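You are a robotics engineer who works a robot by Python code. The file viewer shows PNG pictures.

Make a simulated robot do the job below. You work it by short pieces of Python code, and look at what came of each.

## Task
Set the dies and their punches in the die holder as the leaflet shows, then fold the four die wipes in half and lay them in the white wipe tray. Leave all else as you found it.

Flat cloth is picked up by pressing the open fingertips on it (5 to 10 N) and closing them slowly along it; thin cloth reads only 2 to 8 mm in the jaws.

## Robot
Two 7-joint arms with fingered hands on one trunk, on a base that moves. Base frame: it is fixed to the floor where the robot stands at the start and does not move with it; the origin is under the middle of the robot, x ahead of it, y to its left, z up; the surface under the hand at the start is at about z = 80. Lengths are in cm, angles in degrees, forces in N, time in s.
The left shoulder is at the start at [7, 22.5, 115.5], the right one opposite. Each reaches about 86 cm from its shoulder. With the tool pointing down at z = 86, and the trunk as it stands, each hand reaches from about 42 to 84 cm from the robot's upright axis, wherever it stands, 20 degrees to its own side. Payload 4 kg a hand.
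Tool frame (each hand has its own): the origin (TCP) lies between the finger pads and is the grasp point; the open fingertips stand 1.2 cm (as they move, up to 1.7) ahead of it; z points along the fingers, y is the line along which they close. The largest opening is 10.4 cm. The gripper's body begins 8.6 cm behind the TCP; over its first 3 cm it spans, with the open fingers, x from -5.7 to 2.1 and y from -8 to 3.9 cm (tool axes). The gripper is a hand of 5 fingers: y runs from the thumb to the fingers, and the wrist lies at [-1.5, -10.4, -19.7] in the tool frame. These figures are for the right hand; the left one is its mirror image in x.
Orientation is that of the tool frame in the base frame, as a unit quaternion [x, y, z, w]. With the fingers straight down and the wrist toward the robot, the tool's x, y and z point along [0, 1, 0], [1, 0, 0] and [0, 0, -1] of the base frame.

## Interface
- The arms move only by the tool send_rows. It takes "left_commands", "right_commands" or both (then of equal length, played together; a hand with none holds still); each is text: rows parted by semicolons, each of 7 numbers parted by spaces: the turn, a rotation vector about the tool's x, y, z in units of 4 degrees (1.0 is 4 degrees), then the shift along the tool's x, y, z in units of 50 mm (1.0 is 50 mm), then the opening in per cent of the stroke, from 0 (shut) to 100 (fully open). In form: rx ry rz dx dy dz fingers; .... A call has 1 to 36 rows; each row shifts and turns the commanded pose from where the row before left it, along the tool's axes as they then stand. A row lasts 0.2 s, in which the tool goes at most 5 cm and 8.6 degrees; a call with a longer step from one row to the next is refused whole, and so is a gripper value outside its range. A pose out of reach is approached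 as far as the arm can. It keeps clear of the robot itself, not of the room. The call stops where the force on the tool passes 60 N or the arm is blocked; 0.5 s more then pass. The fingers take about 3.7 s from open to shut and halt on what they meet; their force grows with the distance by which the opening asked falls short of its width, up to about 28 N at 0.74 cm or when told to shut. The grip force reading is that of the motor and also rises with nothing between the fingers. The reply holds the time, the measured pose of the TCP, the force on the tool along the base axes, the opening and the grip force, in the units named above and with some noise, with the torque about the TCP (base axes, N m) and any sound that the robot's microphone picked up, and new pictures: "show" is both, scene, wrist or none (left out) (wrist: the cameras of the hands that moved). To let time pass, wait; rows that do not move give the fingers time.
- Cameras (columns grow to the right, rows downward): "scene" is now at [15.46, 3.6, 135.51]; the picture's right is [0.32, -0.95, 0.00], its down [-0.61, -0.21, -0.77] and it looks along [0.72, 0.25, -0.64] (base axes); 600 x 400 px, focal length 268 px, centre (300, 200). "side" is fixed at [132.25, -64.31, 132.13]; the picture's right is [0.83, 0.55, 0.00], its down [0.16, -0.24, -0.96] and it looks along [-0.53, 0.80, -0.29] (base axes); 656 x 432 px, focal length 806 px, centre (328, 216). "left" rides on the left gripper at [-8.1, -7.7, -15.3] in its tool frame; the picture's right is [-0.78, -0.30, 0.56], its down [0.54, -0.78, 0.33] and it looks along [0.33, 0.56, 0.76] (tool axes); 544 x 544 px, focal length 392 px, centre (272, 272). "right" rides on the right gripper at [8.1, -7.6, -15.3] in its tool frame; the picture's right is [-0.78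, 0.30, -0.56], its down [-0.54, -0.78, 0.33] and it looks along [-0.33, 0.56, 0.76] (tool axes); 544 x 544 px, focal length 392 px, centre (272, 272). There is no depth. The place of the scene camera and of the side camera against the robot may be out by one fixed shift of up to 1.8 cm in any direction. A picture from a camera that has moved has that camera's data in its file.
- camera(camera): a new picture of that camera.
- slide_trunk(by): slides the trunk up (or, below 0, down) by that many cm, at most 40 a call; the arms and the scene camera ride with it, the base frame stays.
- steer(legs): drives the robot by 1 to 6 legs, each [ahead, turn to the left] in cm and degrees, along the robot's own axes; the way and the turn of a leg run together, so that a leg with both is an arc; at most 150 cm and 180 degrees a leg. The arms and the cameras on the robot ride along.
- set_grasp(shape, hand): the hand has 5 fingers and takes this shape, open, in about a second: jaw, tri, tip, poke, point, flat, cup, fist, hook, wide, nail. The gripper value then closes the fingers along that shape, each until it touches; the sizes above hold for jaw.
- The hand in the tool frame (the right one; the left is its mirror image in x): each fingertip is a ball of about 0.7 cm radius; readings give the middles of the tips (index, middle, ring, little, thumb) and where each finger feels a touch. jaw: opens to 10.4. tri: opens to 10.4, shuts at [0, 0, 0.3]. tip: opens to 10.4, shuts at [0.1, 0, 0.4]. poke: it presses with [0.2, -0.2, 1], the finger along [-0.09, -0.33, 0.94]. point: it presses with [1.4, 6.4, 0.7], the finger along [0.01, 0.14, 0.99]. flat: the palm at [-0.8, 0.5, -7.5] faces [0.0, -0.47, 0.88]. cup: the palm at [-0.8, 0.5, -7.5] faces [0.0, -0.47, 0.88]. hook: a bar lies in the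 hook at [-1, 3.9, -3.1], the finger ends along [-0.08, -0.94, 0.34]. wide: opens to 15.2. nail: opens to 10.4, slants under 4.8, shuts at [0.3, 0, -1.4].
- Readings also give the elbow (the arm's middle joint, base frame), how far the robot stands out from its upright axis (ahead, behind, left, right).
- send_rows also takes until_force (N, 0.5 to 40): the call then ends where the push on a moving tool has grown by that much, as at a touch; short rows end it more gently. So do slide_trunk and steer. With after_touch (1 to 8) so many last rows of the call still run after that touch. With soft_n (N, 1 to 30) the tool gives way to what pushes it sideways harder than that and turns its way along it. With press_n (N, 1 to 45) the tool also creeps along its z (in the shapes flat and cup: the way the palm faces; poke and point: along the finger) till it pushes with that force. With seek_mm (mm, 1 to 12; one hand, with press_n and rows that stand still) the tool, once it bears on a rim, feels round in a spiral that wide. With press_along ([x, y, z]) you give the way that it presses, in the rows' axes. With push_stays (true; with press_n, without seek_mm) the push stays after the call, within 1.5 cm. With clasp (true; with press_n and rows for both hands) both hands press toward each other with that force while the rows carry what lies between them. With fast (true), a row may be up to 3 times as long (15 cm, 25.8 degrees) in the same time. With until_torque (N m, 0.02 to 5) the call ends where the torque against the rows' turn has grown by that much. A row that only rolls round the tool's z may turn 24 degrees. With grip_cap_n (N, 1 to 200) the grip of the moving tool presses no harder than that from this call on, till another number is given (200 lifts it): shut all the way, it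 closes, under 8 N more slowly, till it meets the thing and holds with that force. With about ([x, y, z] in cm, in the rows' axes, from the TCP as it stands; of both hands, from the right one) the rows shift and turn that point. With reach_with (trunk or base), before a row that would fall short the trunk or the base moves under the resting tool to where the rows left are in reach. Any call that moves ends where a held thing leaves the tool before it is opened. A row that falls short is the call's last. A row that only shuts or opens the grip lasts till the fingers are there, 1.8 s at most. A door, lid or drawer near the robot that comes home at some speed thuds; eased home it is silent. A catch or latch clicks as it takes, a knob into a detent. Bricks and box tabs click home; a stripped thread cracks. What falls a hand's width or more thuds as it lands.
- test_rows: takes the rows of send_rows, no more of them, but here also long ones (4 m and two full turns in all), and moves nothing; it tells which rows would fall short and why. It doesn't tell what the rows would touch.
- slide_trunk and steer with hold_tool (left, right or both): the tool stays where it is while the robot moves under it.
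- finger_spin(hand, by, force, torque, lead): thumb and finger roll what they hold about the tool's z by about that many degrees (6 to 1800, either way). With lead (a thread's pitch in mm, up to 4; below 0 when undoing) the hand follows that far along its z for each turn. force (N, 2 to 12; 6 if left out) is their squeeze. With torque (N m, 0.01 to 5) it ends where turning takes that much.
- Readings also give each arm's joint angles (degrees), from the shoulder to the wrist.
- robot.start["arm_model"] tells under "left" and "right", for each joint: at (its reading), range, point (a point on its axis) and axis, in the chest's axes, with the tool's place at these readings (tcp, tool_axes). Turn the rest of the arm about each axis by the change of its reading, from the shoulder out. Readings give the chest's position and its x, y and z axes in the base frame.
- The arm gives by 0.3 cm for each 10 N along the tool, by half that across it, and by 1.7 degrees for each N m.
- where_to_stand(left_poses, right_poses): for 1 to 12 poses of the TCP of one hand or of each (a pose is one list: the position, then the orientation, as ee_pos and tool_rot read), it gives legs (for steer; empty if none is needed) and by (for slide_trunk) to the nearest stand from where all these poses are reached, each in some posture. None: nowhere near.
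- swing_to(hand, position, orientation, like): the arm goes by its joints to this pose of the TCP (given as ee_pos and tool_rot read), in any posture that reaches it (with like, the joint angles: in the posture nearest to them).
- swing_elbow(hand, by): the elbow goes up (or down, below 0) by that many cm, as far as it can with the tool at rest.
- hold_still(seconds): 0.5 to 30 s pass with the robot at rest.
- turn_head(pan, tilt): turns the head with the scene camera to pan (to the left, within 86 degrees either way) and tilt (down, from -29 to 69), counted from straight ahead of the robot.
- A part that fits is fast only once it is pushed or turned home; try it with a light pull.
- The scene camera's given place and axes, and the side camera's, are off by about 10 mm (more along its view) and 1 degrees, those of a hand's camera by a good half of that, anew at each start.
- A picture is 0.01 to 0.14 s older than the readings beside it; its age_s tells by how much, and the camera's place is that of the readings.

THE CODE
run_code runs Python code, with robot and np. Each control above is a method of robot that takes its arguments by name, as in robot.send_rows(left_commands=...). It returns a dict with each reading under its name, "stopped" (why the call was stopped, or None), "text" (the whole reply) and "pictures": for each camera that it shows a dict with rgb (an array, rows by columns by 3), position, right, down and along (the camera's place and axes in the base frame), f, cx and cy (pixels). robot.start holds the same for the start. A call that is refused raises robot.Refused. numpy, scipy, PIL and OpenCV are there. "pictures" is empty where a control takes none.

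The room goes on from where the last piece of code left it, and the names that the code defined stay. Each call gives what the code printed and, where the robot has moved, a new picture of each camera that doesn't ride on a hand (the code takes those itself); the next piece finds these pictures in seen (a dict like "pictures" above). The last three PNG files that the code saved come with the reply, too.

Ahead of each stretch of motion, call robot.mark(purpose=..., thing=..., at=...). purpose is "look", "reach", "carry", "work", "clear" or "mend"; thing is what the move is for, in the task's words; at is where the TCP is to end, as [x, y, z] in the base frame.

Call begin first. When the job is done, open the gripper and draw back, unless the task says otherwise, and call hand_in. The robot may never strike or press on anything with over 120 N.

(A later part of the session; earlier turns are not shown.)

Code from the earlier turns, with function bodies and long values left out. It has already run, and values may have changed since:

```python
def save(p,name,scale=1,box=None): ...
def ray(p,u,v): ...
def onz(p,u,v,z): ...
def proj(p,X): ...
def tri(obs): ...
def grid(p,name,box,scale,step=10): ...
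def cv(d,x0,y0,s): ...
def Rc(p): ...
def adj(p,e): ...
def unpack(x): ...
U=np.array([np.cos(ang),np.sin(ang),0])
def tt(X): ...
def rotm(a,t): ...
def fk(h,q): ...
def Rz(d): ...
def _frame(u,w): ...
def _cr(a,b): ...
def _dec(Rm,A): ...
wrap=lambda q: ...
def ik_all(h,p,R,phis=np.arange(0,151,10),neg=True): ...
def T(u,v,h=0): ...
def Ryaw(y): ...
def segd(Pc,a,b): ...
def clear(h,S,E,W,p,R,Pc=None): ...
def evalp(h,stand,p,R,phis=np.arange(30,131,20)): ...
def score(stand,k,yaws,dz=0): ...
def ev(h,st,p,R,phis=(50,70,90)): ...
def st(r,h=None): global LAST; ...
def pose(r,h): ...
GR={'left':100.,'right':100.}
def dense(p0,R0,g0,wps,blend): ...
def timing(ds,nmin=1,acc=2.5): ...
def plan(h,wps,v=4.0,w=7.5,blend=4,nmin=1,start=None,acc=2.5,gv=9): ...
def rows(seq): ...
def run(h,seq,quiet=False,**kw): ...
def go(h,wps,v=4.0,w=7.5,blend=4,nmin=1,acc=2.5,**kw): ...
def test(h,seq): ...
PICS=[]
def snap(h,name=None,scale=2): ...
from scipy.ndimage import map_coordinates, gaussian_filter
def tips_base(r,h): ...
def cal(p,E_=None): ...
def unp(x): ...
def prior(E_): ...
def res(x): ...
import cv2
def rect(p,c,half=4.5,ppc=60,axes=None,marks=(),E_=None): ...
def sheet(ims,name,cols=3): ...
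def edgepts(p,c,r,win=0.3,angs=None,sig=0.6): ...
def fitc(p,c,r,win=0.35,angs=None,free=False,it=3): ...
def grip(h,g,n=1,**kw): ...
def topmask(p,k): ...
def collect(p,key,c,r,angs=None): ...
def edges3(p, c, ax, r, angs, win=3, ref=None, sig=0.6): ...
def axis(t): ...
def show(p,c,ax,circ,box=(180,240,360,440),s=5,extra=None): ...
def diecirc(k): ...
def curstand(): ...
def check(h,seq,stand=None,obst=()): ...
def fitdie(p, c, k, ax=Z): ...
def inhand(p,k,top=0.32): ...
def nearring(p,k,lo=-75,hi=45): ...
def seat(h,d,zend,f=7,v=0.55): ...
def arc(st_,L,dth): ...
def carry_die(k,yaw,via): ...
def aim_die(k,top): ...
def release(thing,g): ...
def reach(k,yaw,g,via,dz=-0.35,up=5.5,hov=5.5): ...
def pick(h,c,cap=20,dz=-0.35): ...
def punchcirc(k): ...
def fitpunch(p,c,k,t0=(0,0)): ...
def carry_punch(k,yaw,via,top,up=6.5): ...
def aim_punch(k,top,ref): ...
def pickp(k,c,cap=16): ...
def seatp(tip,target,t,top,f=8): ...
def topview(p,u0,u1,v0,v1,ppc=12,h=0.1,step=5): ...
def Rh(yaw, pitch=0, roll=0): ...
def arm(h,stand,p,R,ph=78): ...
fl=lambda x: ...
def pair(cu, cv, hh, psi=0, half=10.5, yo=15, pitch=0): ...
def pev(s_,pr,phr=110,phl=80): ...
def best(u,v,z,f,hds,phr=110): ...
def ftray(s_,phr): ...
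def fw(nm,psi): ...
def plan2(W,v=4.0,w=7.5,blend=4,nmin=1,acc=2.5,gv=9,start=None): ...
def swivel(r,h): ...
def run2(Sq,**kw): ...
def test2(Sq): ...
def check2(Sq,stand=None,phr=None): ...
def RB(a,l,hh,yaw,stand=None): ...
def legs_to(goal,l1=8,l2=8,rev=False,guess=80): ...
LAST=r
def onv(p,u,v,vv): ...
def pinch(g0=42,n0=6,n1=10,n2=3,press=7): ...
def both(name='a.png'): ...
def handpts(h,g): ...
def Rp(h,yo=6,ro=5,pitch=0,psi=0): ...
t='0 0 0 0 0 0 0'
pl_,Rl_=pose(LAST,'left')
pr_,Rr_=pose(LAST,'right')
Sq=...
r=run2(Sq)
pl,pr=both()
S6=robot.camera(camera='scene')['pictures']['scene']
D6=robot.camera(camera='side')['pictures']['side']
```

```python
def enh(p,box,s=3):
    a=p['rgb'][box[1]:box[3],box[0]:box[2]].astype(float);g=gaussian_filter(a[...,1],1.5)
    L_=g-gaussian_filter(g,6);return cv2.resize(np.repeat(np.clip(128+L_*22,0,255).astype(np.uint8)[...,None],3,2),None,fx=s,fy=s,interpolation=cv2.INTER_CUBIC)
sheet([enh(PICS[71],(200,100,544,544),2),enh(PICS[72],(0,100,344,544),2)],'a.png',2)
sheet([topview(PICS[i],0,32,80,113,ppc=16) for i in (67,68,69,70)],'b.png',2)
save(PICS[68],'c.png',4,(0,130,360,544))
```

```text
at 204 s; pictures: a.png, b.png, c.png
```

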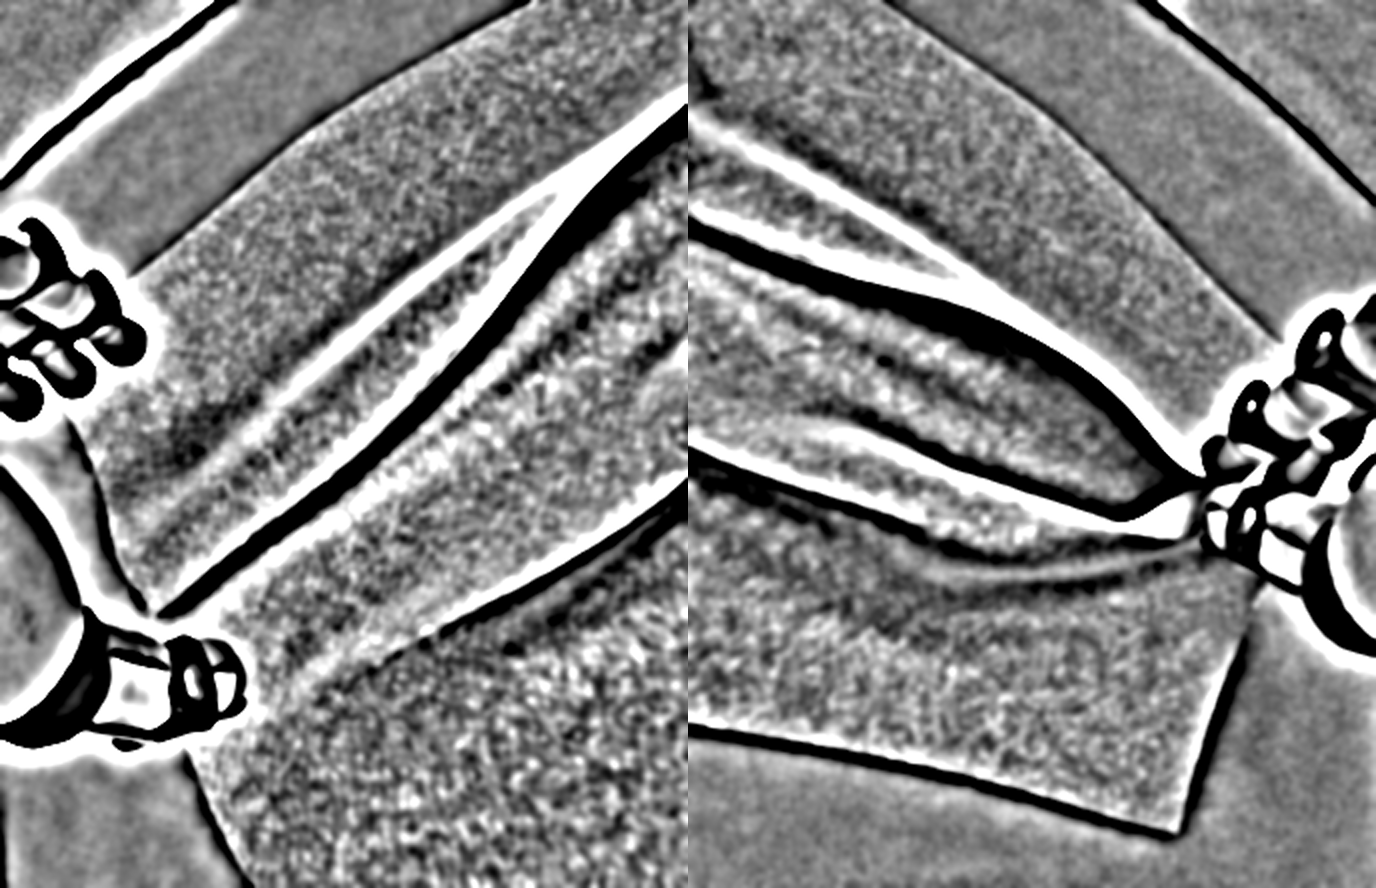

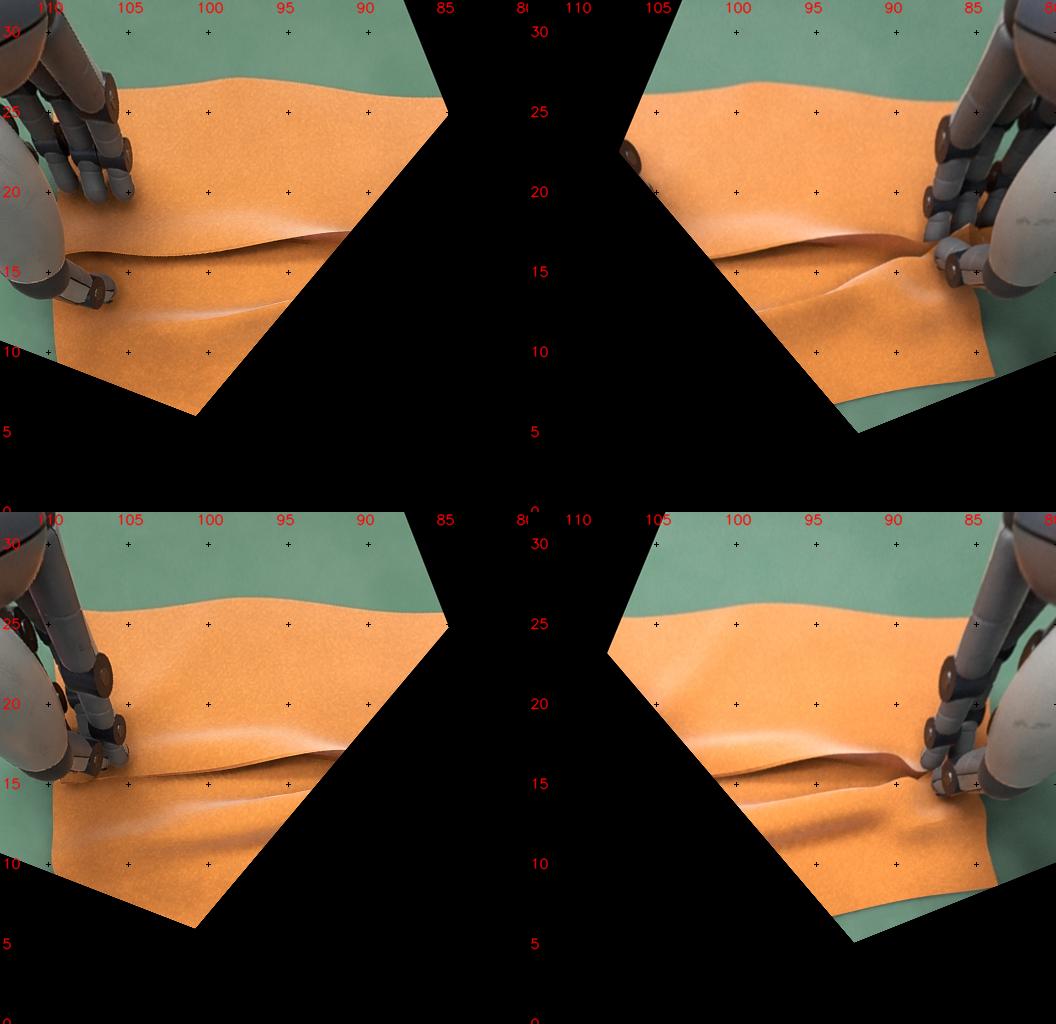

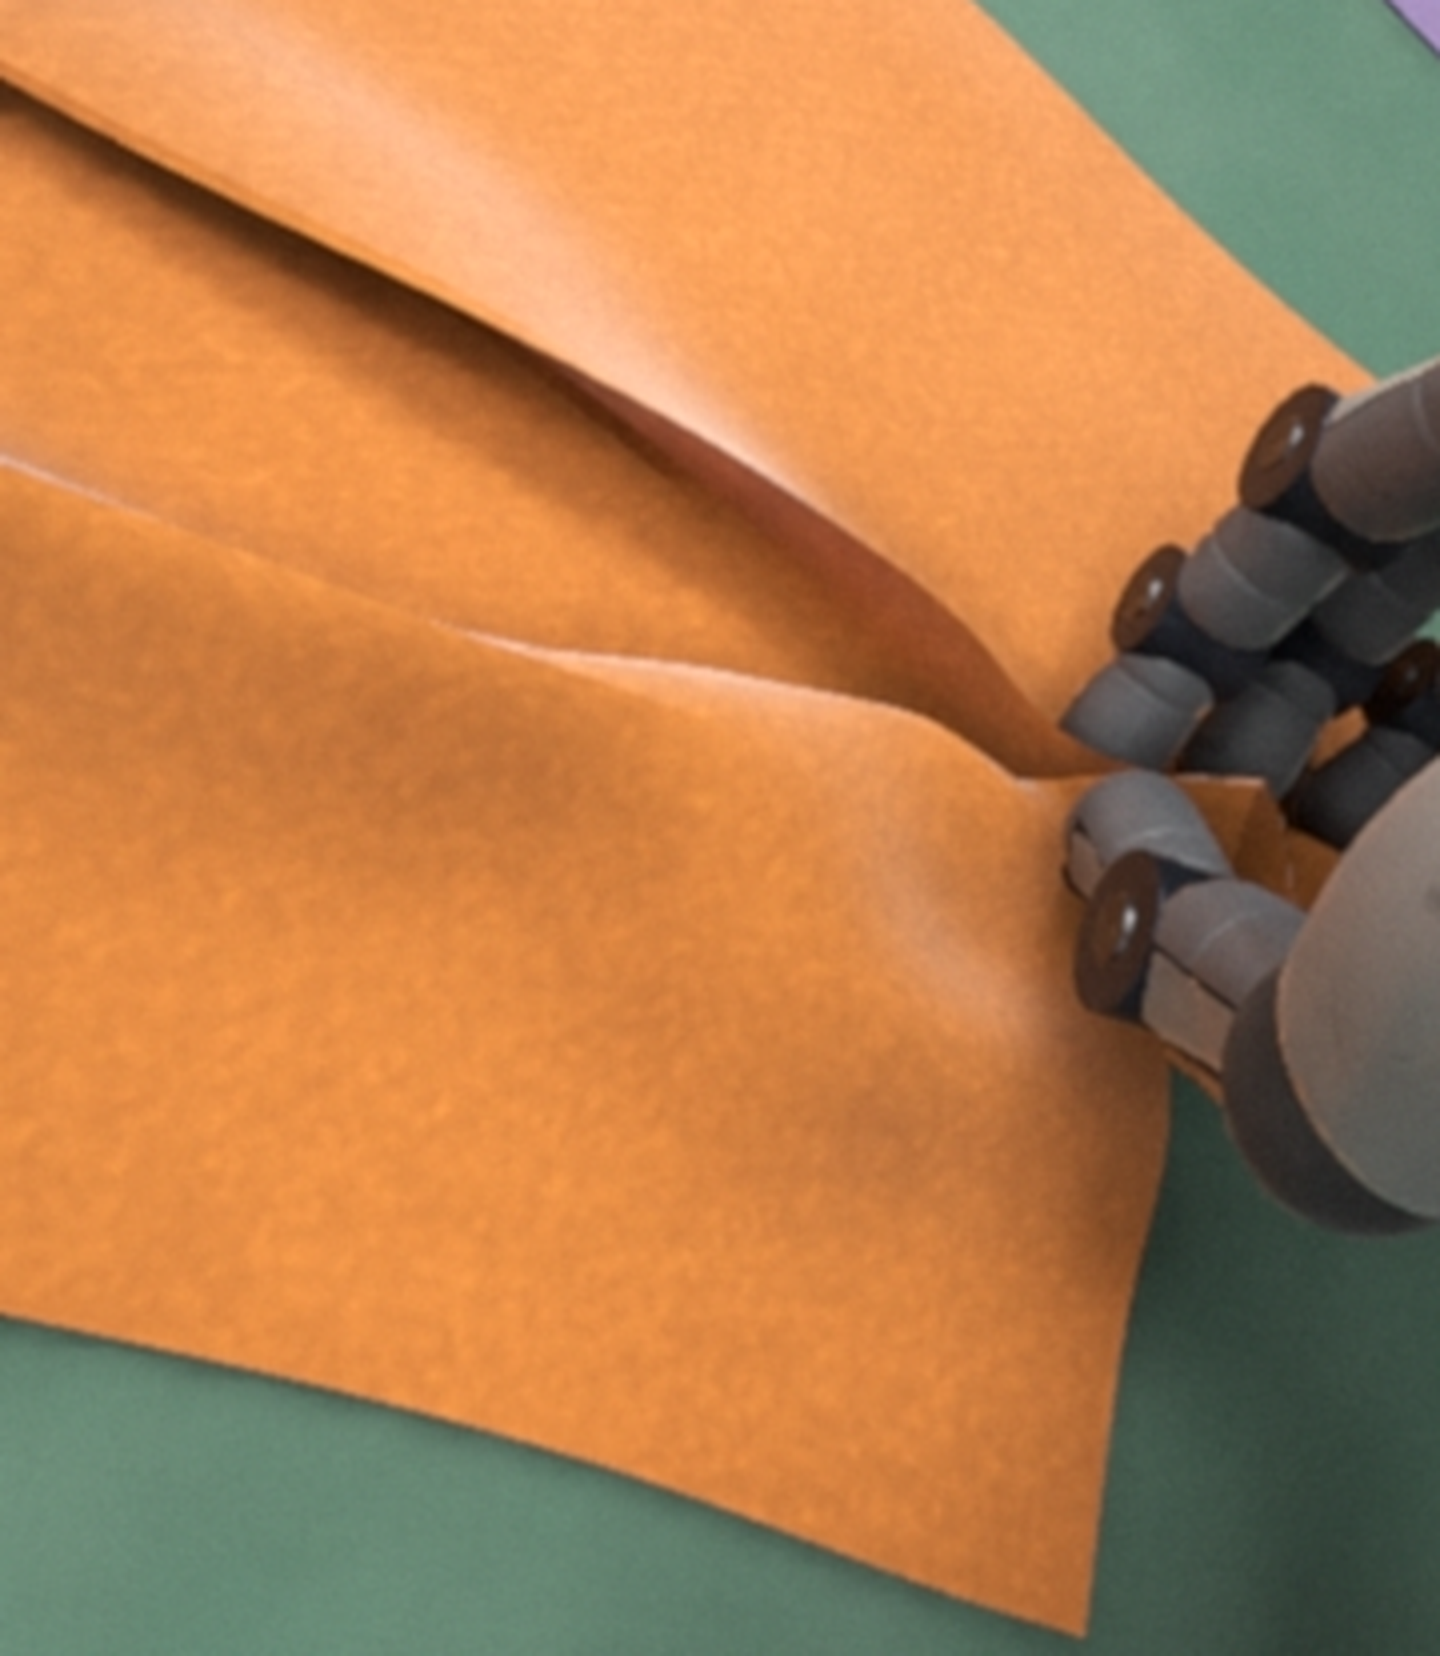

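```python
robot.mark(purpose="mend",thing="orange die wipe",at=list(T(15.9,87.0,1.2)))
Sq=plan2({'right':[(T(15.9,87.0,3.5),Rp('right',8,4,1.2),0),(T(15.9,86.9,1.55),None,0)],'left':[(T(16.0,106.2,3.2),Rp('left',8,4,1.2),45),(T(16.0,106.2,1.75),None,45)]},v=1.2,w=4,acc=1.5,blend=0.5)
check2(Sq)
r=run2(Sq)
tl='; '.join(['0 0 0 0 0 0 45']*4+['0 0 0 0 0 0 %d'%g for g in (45,63,82,100)]);tr='; '.join(['0 0 0 0 0 0 0']*4+['0 0 0 0 0 0 %d'%g for g in (25,50,72,92)])
r=robot.send_rows(left_commands=tl,right_commands=tr,press_n=6);st(r);GR['left']=100;GR['right']=92;print(r['text'].split('time_s')[0],r['left_torque'],r['right_torque'])
pl,pr=both()
def scene():
    p=robot.camera(camera='scene')['pictures']['scene'];p['cam']='scene';return p
S6=scene();sheet([topview(p_,-3,35,78,116,ppc=14) for p_ in (S6,pl,pr)],'b.png',3)
```

```text
right phi 80 reach max 51.8 margin 33 arm clear 4.4 hand clear (3.4, 5)
left phi 50 reach max 51.5 margin 56 arm clear 28.2 hand clear (22.1, 5)
hand-hand 1.3 rows 6
t 205.4 stop None base [-16.86, 45.7, 35.3] chest [-17.22, 45.82, 130.04]
  left [19.72, 99.81, 86.81] T [ 15.98 106.15   1.72] [0.612, 0.79, -0.009, 0.035] F [2.2, -0.7, 2.2] w 4.68 g 0.0 
    q [31.1, 33.4, -35.3, 80.3, 45.7, -52.7, 1.8] elbT [-25.37 114.31  21.61]
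  right [27.0, 82.09, 86.73] T [15.91 86.99  1.64] [0.497, 0.867, 0.03, -0.023] F [1.1, 0.6, -0.5] w 0.0 g 27.8 
    q [62.7, 9.7, -96.4, 79.3, 24.3, -68.8, 93.9] elbT [ 2.16 53.08 29.71]
    right rows 6 err [-0.03  0.09  0.09] [ 0.14  0.17 -0.22] swivel,clear (81, 4.5)
    left rows 6 err [-0.   -0.06 -0.03] [-0.04  0.1  -0.03] swivel,clear (51, 32.2)
t 210.2 stop None base [-16.86, 45.71, 35.2] chest [-17.16, 45.86, 130.03]
  left [19.79, 99.79, 86.79] T [ 16.03 106.1    1.7 ] [0.612, 0.79, -0.009, 0.035] F [1.6, -0.8, -0.7] w 10.14 g 0.0 
    q [31.0, 33.4, -35.2, 80.4, 45.6, -52.8, 1.9] elbT [-25.41 114.21  21.61]
  right [27.06, 82.07, 86.6] T [15.96 86.95  1.51] [0.496, 0.868, 0.027, -0.022] F [0.9, 0.2, -3.4] w 9.51 g 0.0 
    q [62.3, 9.7, -95.8, 79.0, 24.3, -68.9, 93.0] elbT [ 2.03 53.02 29.51]
 [-0.02, 0.15, 0.01] [0.08, -0.04, 0.04]
pic 73
pic 74
at 210 s; pictures: scene, side, a.png, b.png
```

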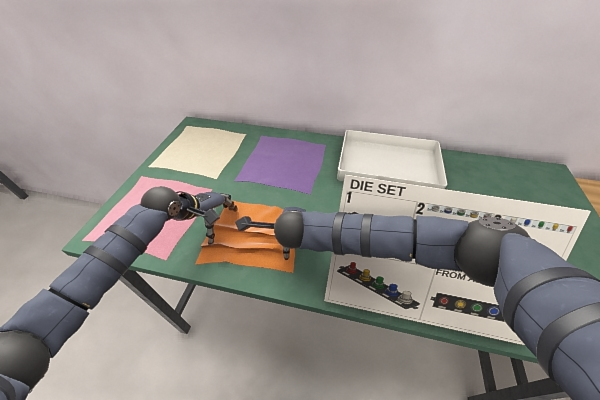

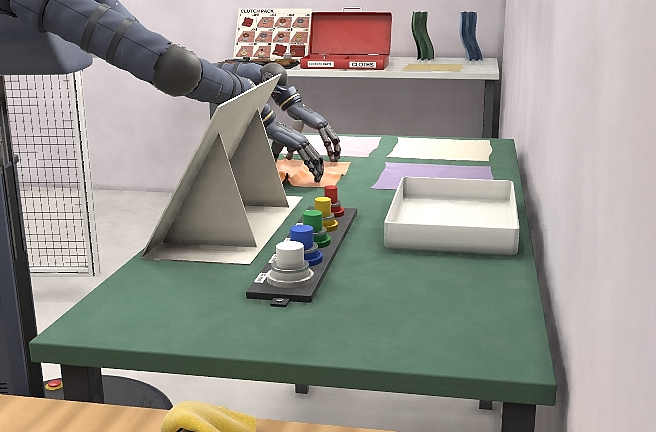

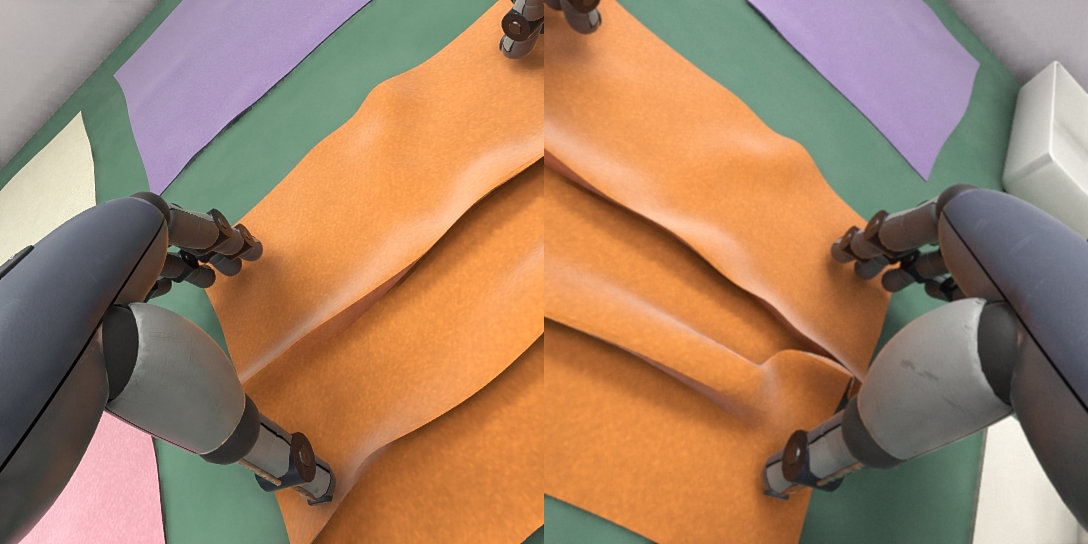

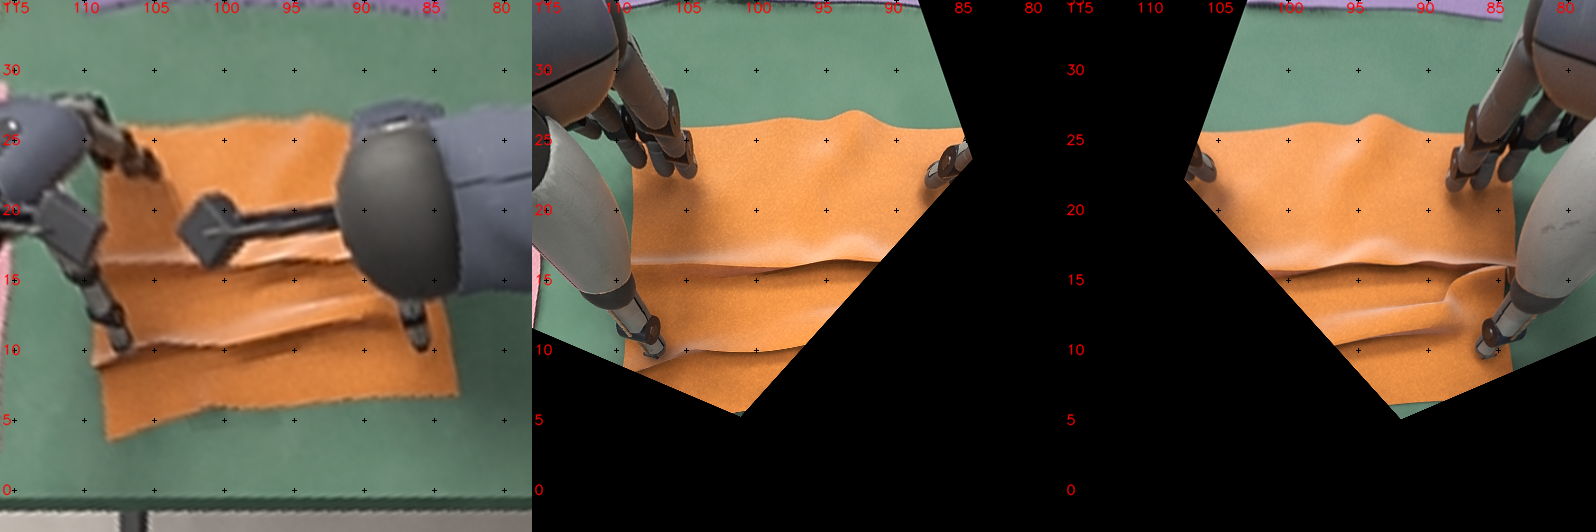

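```python
def press(n=4,f=7):
    r=robot.send_rows(left_commands='; '.join(['0 0 0 0 0 0 %.1f'%GR['left']]*n),right_commands='; '.join(['0 0 0 0 0 0 %.1f'%GR['right']]*n),press_n=f)
    global LAST;LAST=r
    print('press',r['stopped'],[(tt(r[h+'_ee_pos']),r[h+'_wrist_force'],r[h+'_torque'],r[h+'_gripper_width']) for h in('left','right')]);return r
pl_,Rl_=pose(LAST,'left');pr_,Rr_=pose(LAST,'right')
Sq=plan2({'right':[(pr_+[0,0,2.6],None,92),(T(15.0,86.9,4.0),None,48),(T(15.0,86.9,1.5),None,48)],'left':[(pl_+[0,0,2.4],None,100),(T(10.1,106.1,4.0),None,39),(T(10.1,106.1,1.5),None,39)]},v=1.6,w=4,acc=1.5,blend=0.8,gv=5.5)
check2(Sq)
r=run2(Sq);r=press()
pl,pr=both()
```

```text
right phi 80 reach max 51.9 margin 33 arm clear 4.4 hand clear (3.5, 0)
left phi 50 reach max 51.5 margin 48 arm clear 27.5 hand clear (21.9, 0)
hand-hand 1.1 rows 16
t 213.7 stop None base [-16.86, 45.7, 35.3] chest [-17.19, 45.85, 130.04]
  left [14.25, 97.56, 86.6] T [ 10.06 106.16   1.51] [0.613, 0.789, -0.009, 0.035] F [1.5, -1.8, 1.6] w 4.03 g 0.0 
    q [21.4, 40.5, -32.7, 93.3, 44.3, -52.5, 7.0] elbT [-30.99 116.42  21.51]
  right [26.13, 81.69, 86.67] T [14.95 86.95  1.58] [0.496, 0.868, 0.026, -0.021] F [0.8, -0.7, -1.9] w 5.06 g 0.1 
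    q [61.2, 10.0, -95.0, 80.9, 23.1, -70.7, 93.3] elbT [ 1.83 52.79 29.01]
    right rows 16 err [-0.06  0.03  0.08] [-0.16 -0.04 -0.  ] swivel,clear (79, 5.1)
    left rows 16 err [-0.06  0.04  0.01] [ 0.   -0.01 -0.16] swivel,clear (55, 33.6)
press None [(array([  9.98, 106.06,   1.27]), [0.8, -0.8, 6.3], [0.41, 0.55, 0.28], 4.03), (array([14.87, 87.02,  1.23]), [1.5, -1.8, 7.9], [0.2, 0.55, 0.38], 5.0)]
pic 75
pic 76
at 215 s; pictures: scene, side, a.png
```

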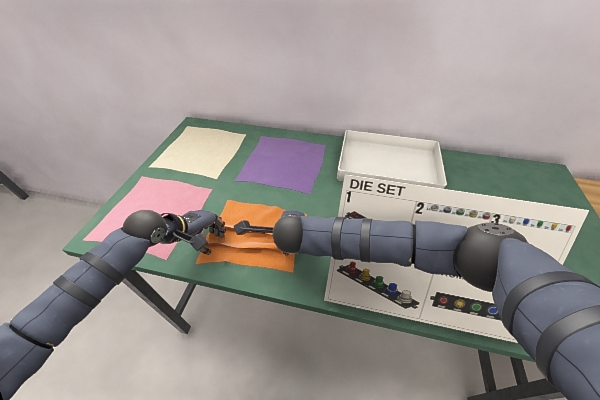

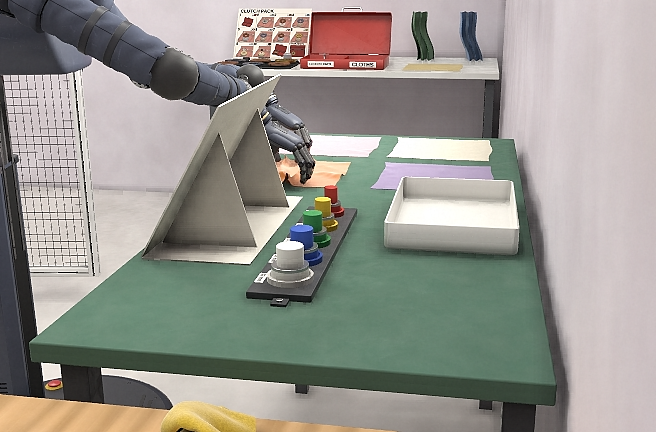

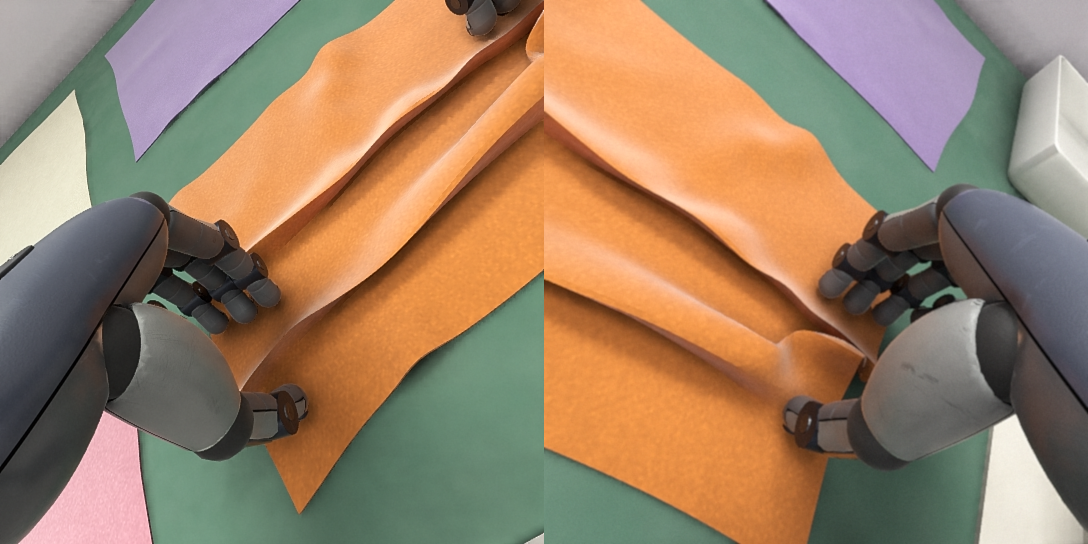

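```python
pl_,Rl_=pose(LAST,'left');pr_,Rr_=pose(LAST,'right')
Sq=plan2({'right':[(pr_-U*1.6,None,90)],'left':[(pl_-U*0.9,None,68)]},gv=4.5,acc=1)
r=run2(Sq)
pl,pr=both();S6=scene();sheet([topview(p_,-3,35,78,116,ppc=14) for p_ in (S6,pl,pr)],'b.png',3)
```

```text
t 218.7 stop None base [-16.87, 45.7, 35.3] chest [-17.33, 45.67, 130.04]
  left [13.36, 97.09, 86.3] T [  9.06 106.07   1.21] [0.612, 0.79, -0.009, 0.034] F [1.6, -1.7, 3.9] w 7.2 g 0.0 
    q [19.8, 41.2, -32.4, 94.6, 43.8, -51.9, 7.7] elbT [-31.77 116.64  21.51]
  right [24.61, 81.0, 86.18] T [13.28 86.9   1.09] [0.495, 0.868, 0.03, -0.022] F [-0.5, -1.8, 7.7] w 9.6 g 15.9 
    q [59.6, 10.2, -95.0, 83.0, 20.9, -72.1, 94.8] elbT [ 1.43 52.62 28.21]
    right rows 11 err [ 0.06 -0.11 -0.14] [ 0.28 -0.43 -0.02] swivel,clear (77, 6.0)
    left rows 11 err [-0.02  0.   -0.06] [-0.09  0.08  0.16] swivel,clear (56, 33.7)
pic 77
pic 78
at 219 s; pictures: scene, side, a.png, b.png
```

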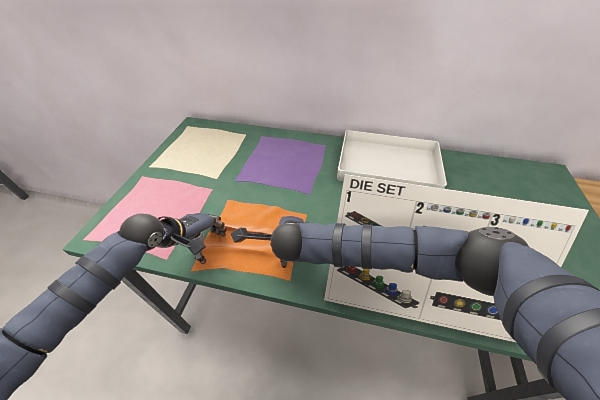

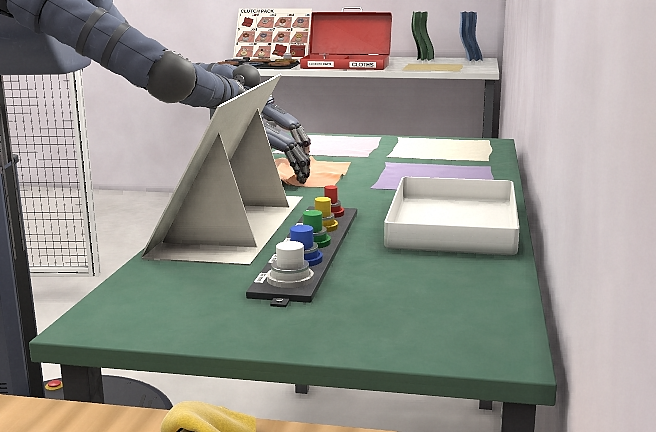

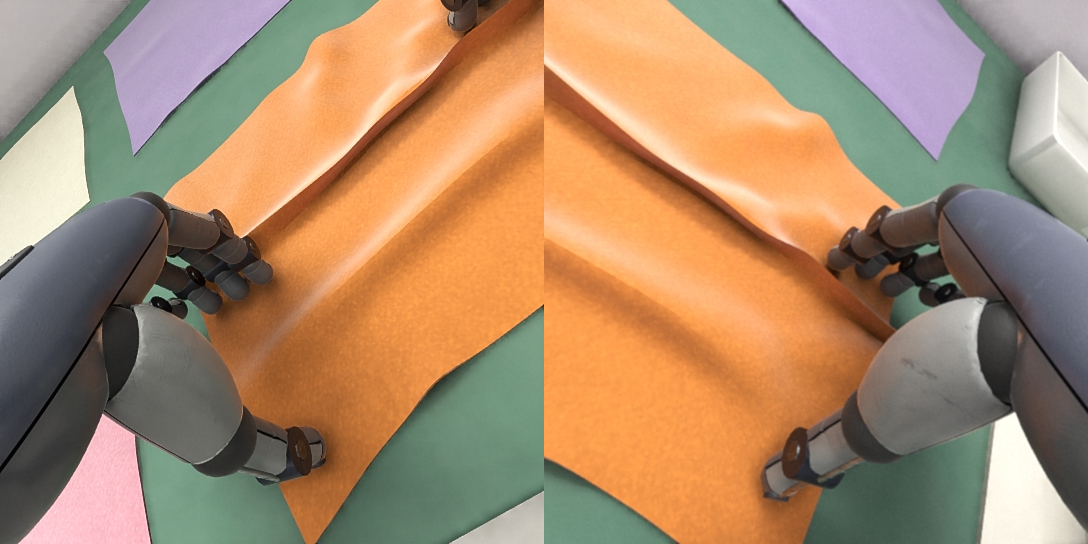

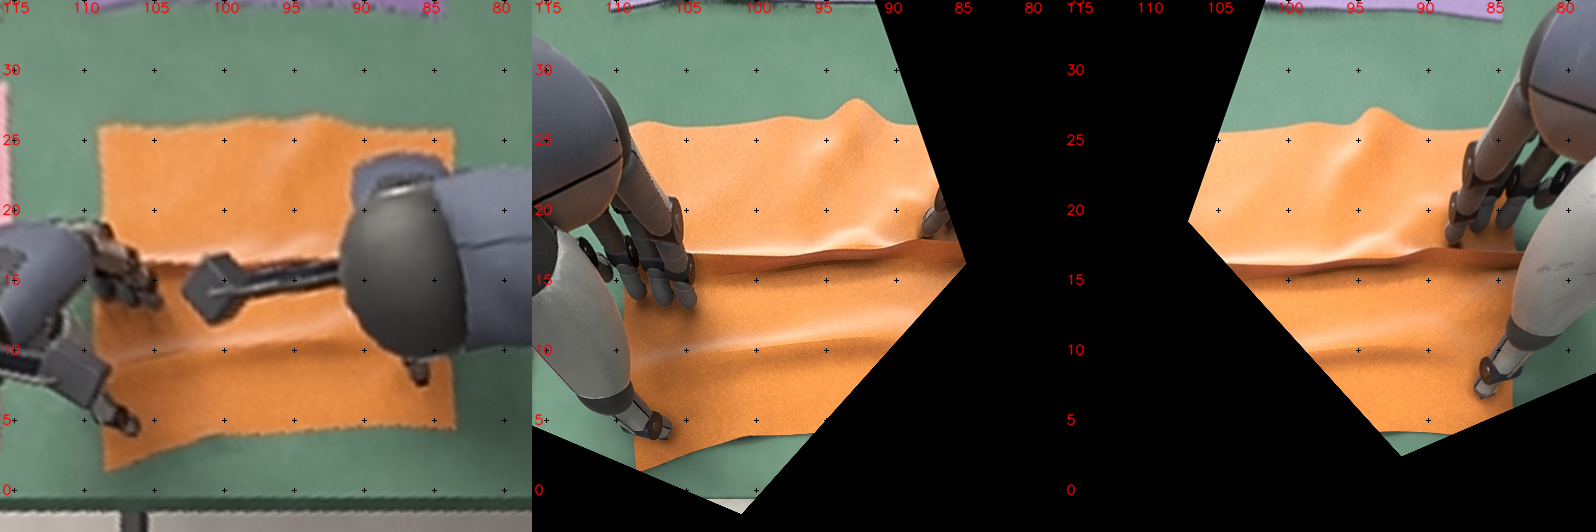

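```python
import inspect
print(GR)
print(LAST['text'])
both()
```

```text
{'left': 68.0, 'right': 90.0}
time_s: 218.7
left_ee_pos: [13.36, 97.09, 86.3]
left_tool_rot: [0.612, 0.79, -0.009, 0.034]
left_wrist_force: [1.6, -1.7, 3.9]
left_torque: [0.39, 0.38, 0.0]
left_gripper_width: 7.2
left_grip_force: 0.0
left_shape: jaw
left_fingertips: [[-0.65, 4.14, 0.4], [1.06, 4.2, 0.45], [2.84, 4.12, 0.02], [4.22, 4.1, -1.31], [0.02, -4.7, 0.33]]
left_joint angles: [19.8, 41.2, -32.4, 94.6, 43.8, -51.9, 7.7]
left_elbow: [-28.4, 91.2, 106.6]
right_ee_pos: [24.61, 81.0, 86.18]
right_tool_rot: [0.495, 0.868, 0.03, -0.022]
right_wrist_force: [-0.5, -1.8, 7.7]
right_torque: [0.11, 0.51, 0.12]
right_gripper_width: 9.6
right_grip_force: 15.9
right_shape: jaw
right_fingertips: [[0.64, 5.0, 0.42], [-1.08, 5.43, 0.38], [-2.84, 5.18, -0.05], [-4.28, 4.91, -1.42], [0.02, -5.74, 0.19]]
right_joint angles: [59.6, 10.2, -95.0, 83.0, 20.9, -72.1, 94.8]
right_elbow: [26.8, 44.8, 113.3]
left joints allow a turn about the tool's z of: [160.0, -210.0]
right joints allow a turn about the tool's z of: [70.0, -60.0]
trunk travel left (down, up): [-79.5, 14.5]
robot x, y, heading: [-16.87, 45.7, 35.3]
stands out: [62.0, 27.0, 51.0, 33.0]
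chest position: [-17.33, 45.67, 130.04]
chest axes: [[0.8145, 0.5801, 0.0014], [-0.5801, 0.8145, 0.0004], [-0.0009, -0.0012, 1.0]]
head pan, tilt: [0.0, 48.1]
pic 79
pic 80
at 219 s; pictures: a.png
```

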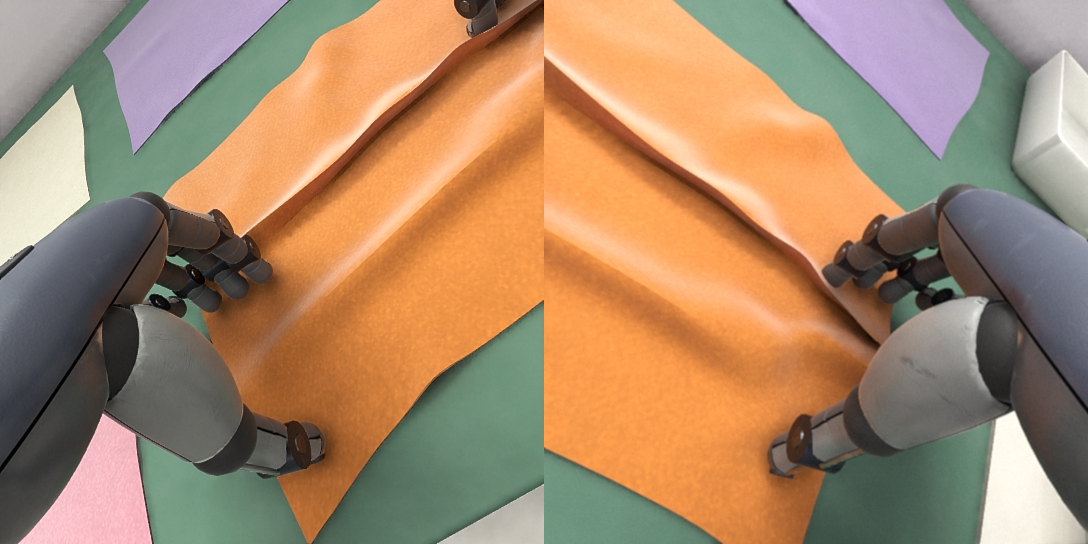

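```python
pl,pr=PICS[-2],PICS[-1]
ps=scene();pd=robot.camera(camera='side')['pictures']['side'];pd['cam']='side'
a=topview(pl,-2,30,80,113,18);b=topview(pr,-2,30,80,113,18)
sheet([a,b],'b.png',2)
from PIL import Image
Image.fromarray(ps['rgb']).resize((1200,800),Image.BICUBIC).save('c.png')
Image.fromarray(pd['rgb']).resize((1312,864),Image.BICUBIC).save('d.png')
for h in('left','right'):
    p,R=pose(LAST,h);print(h,[tt(p+R@np.array(x)) for x in LAST[h+'_fingertips']])
```

```text
left [array([ 13.07, 104.83,   0.97]), array([ 13.37, 106.5 ,   0.81]), array([ 13.54, 108.3 ,   1.12]), array([ 13.69, 109.76,   2.36]), array([  4.42, 106.72,   0.75])]
right [array([18.15, 88.26,  0.87]), array([18.82, 86.62,  0.8 ]), array([18.81, 84.81,  1.1 ]), array([18.72, 83.25,  2.37]), array([ 7.6 , 86.13,  0.73])]
at 219 s; pictures: b.png, c.png, d.png
```

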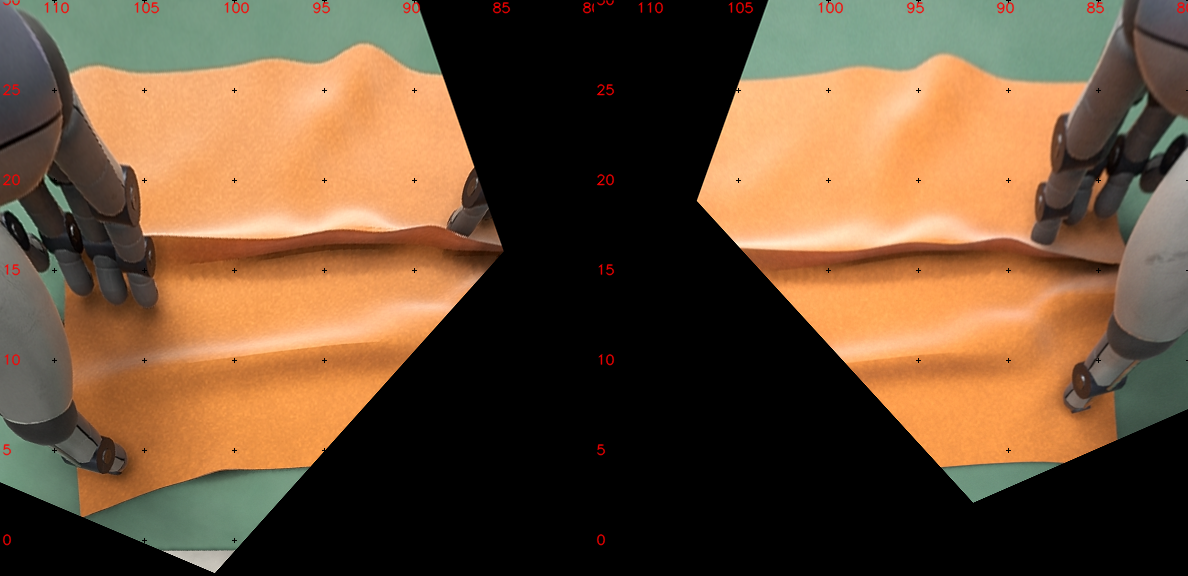

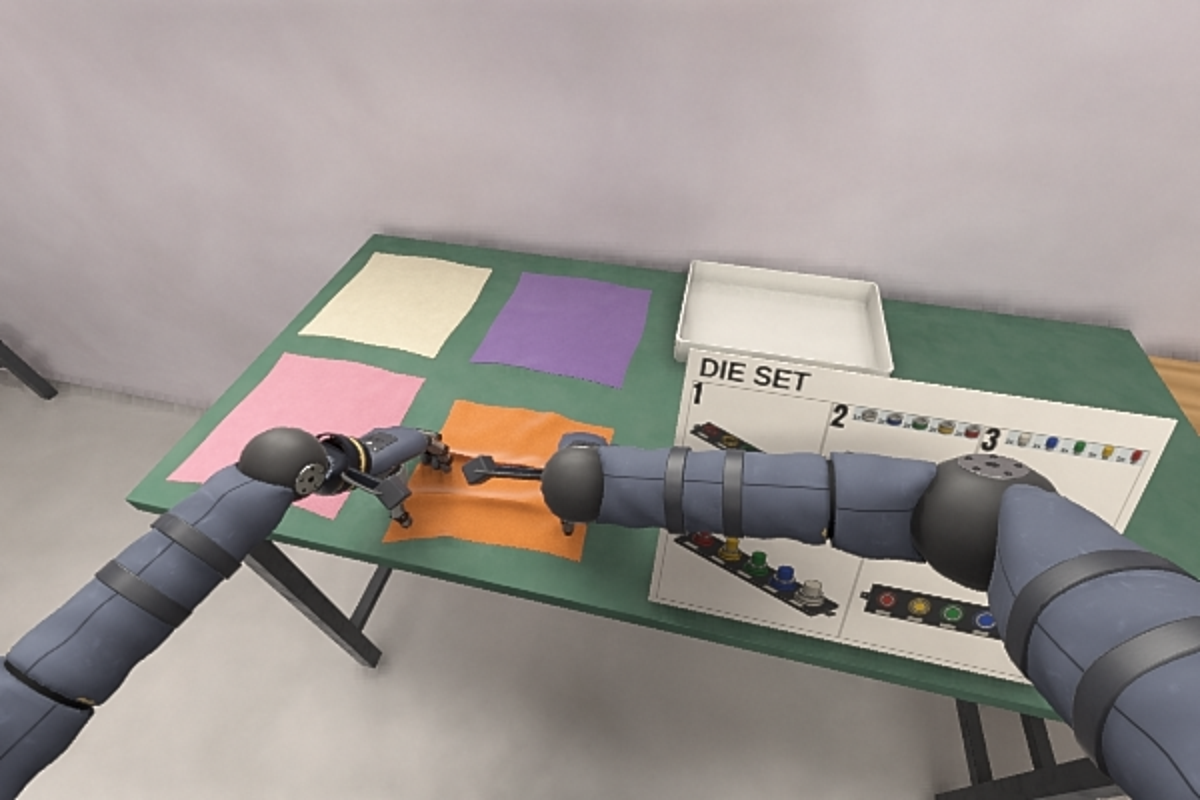

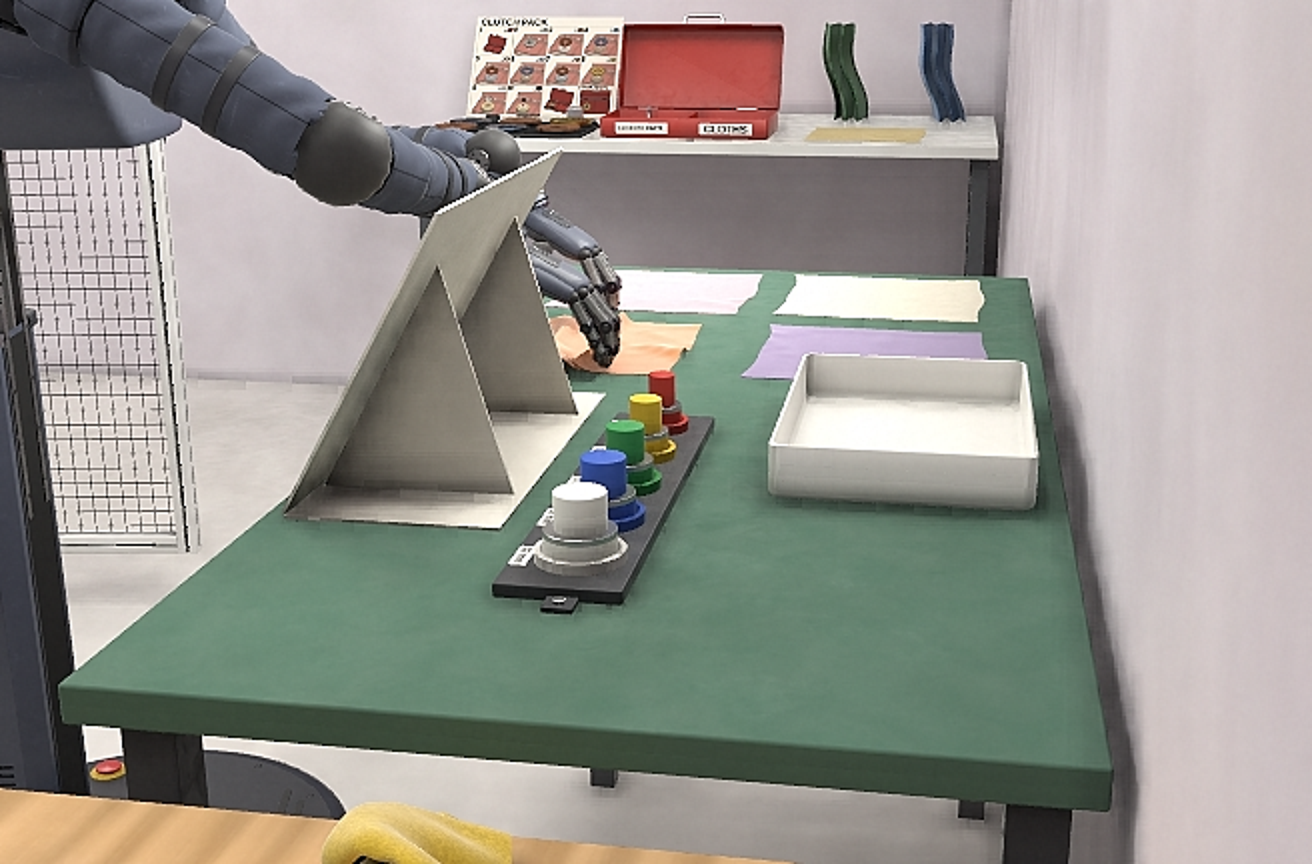

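```python
robot.mark(purpose='mend',thing='orange die wipe',at=[float(x) for x in T(15.2,86.9,1.2)])
Rl=Rp('left',8,4,1.2);Rr=Rp('right',8,4,1.2)
W={'left':[(T(9.1,106.1,3.9),Rl,68),(T(14.3,106.2,4.0),Rl,54),(T(14.25,106.2,1.35),Rl,52)],
   'right':[(T(13.3,86.9,3.2),Rr,86),(T(15.3,86.9,3.3),Rr,38),(T(15.25,86.9,1.35),Rr,34)]}
Sq=plan2(W,v=1.5,blend=1.0,gv=5.4)
check2(Sq)
run2(Sq)
press(4,7)
for h in('left','right'):
    p,R=pose(LAST,h);print(h,[tt(p+R@np.array(x)) for x in LAST[h+'_fingertips']])
pl,pr=both()
sheet([topview(pl,-2,30,80,113,18),topview(pr,-2,30,80,113,18)],'b.png',2)
```

```text
left phi 56 reach max 50.5 margin 47 arm clear 27.5 hand clear (22.4, 14)
right phi 77 reach max 51.7 margin 33 arm clear 4.8 hand clear (3.4, 15)
hand-hand 1.4 rows 15
t 222.6 stop None base [-16.87, 45.7, 35.3] chest [-17.26, 45.75, 130.07]
  left [18.15, 99.21, 86.35] T [ 14.3  106.19   1.26] [0.612, 0.79, -0.009, 0.035] F [1.6, -1.4, 2.4] w 5.33 g 0.0 
    q [28.2, 35.0, -34.5, 83.4, 45.3, -52.3, 2.8] elbT [-26.93 114.73  21.41]
  right [26.32, 81.88, 86.31] T [15.2  87.06  1.22] [0.493, 0.869, 0.028, -0.026] F [0.0, -1.6, 4.8] w 3.61 g 0.1 
    q [60.4, 9.9, -94.1, 79.7, 22.6, -69.4, 92.3] elbT [ 1.64 52.86 28.61]
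    left rows 15 err [ 0.05  0.01 -0.09] [-0.04  0.1  -0.03] swivel,clear (52, 32.5)
    right rows 15 err [-0.1   0.13 -0.13] [0.11 0.56 0.31] swivel,clear (78, 4.6)
press None [(array([ 14.3 , 106.15,   1.28]), [2.4, -1.7, 6.2], [0.12, 0.43, 0.06], 5.44), (array([15.22, 87.04,  1.21]), [-0.3, -2.0, 7.2], [0.16, 0.31, 0.23], 3.65)]
left [array([ 17.56, 105.05,   1.02]), array([ 17.78, 106.71,   0.8 ]), array([ 18.12, 108.36,   1.19]), array([ 18.57, 110.01,   2.3 ]), array([ 10.86, 106.67,   0.95])]
right [array([17.68, 87.96,  0.87]), array([17.84, 86.42,  0.86]), array([18.17, 84.74,  1.05]), array([18.53, 83.11,  2.21]), array([12.53, 86.76,  0.91])]
pic 81
pic 82
at 224 s; pictures: scene, side, a.png, b.png
```

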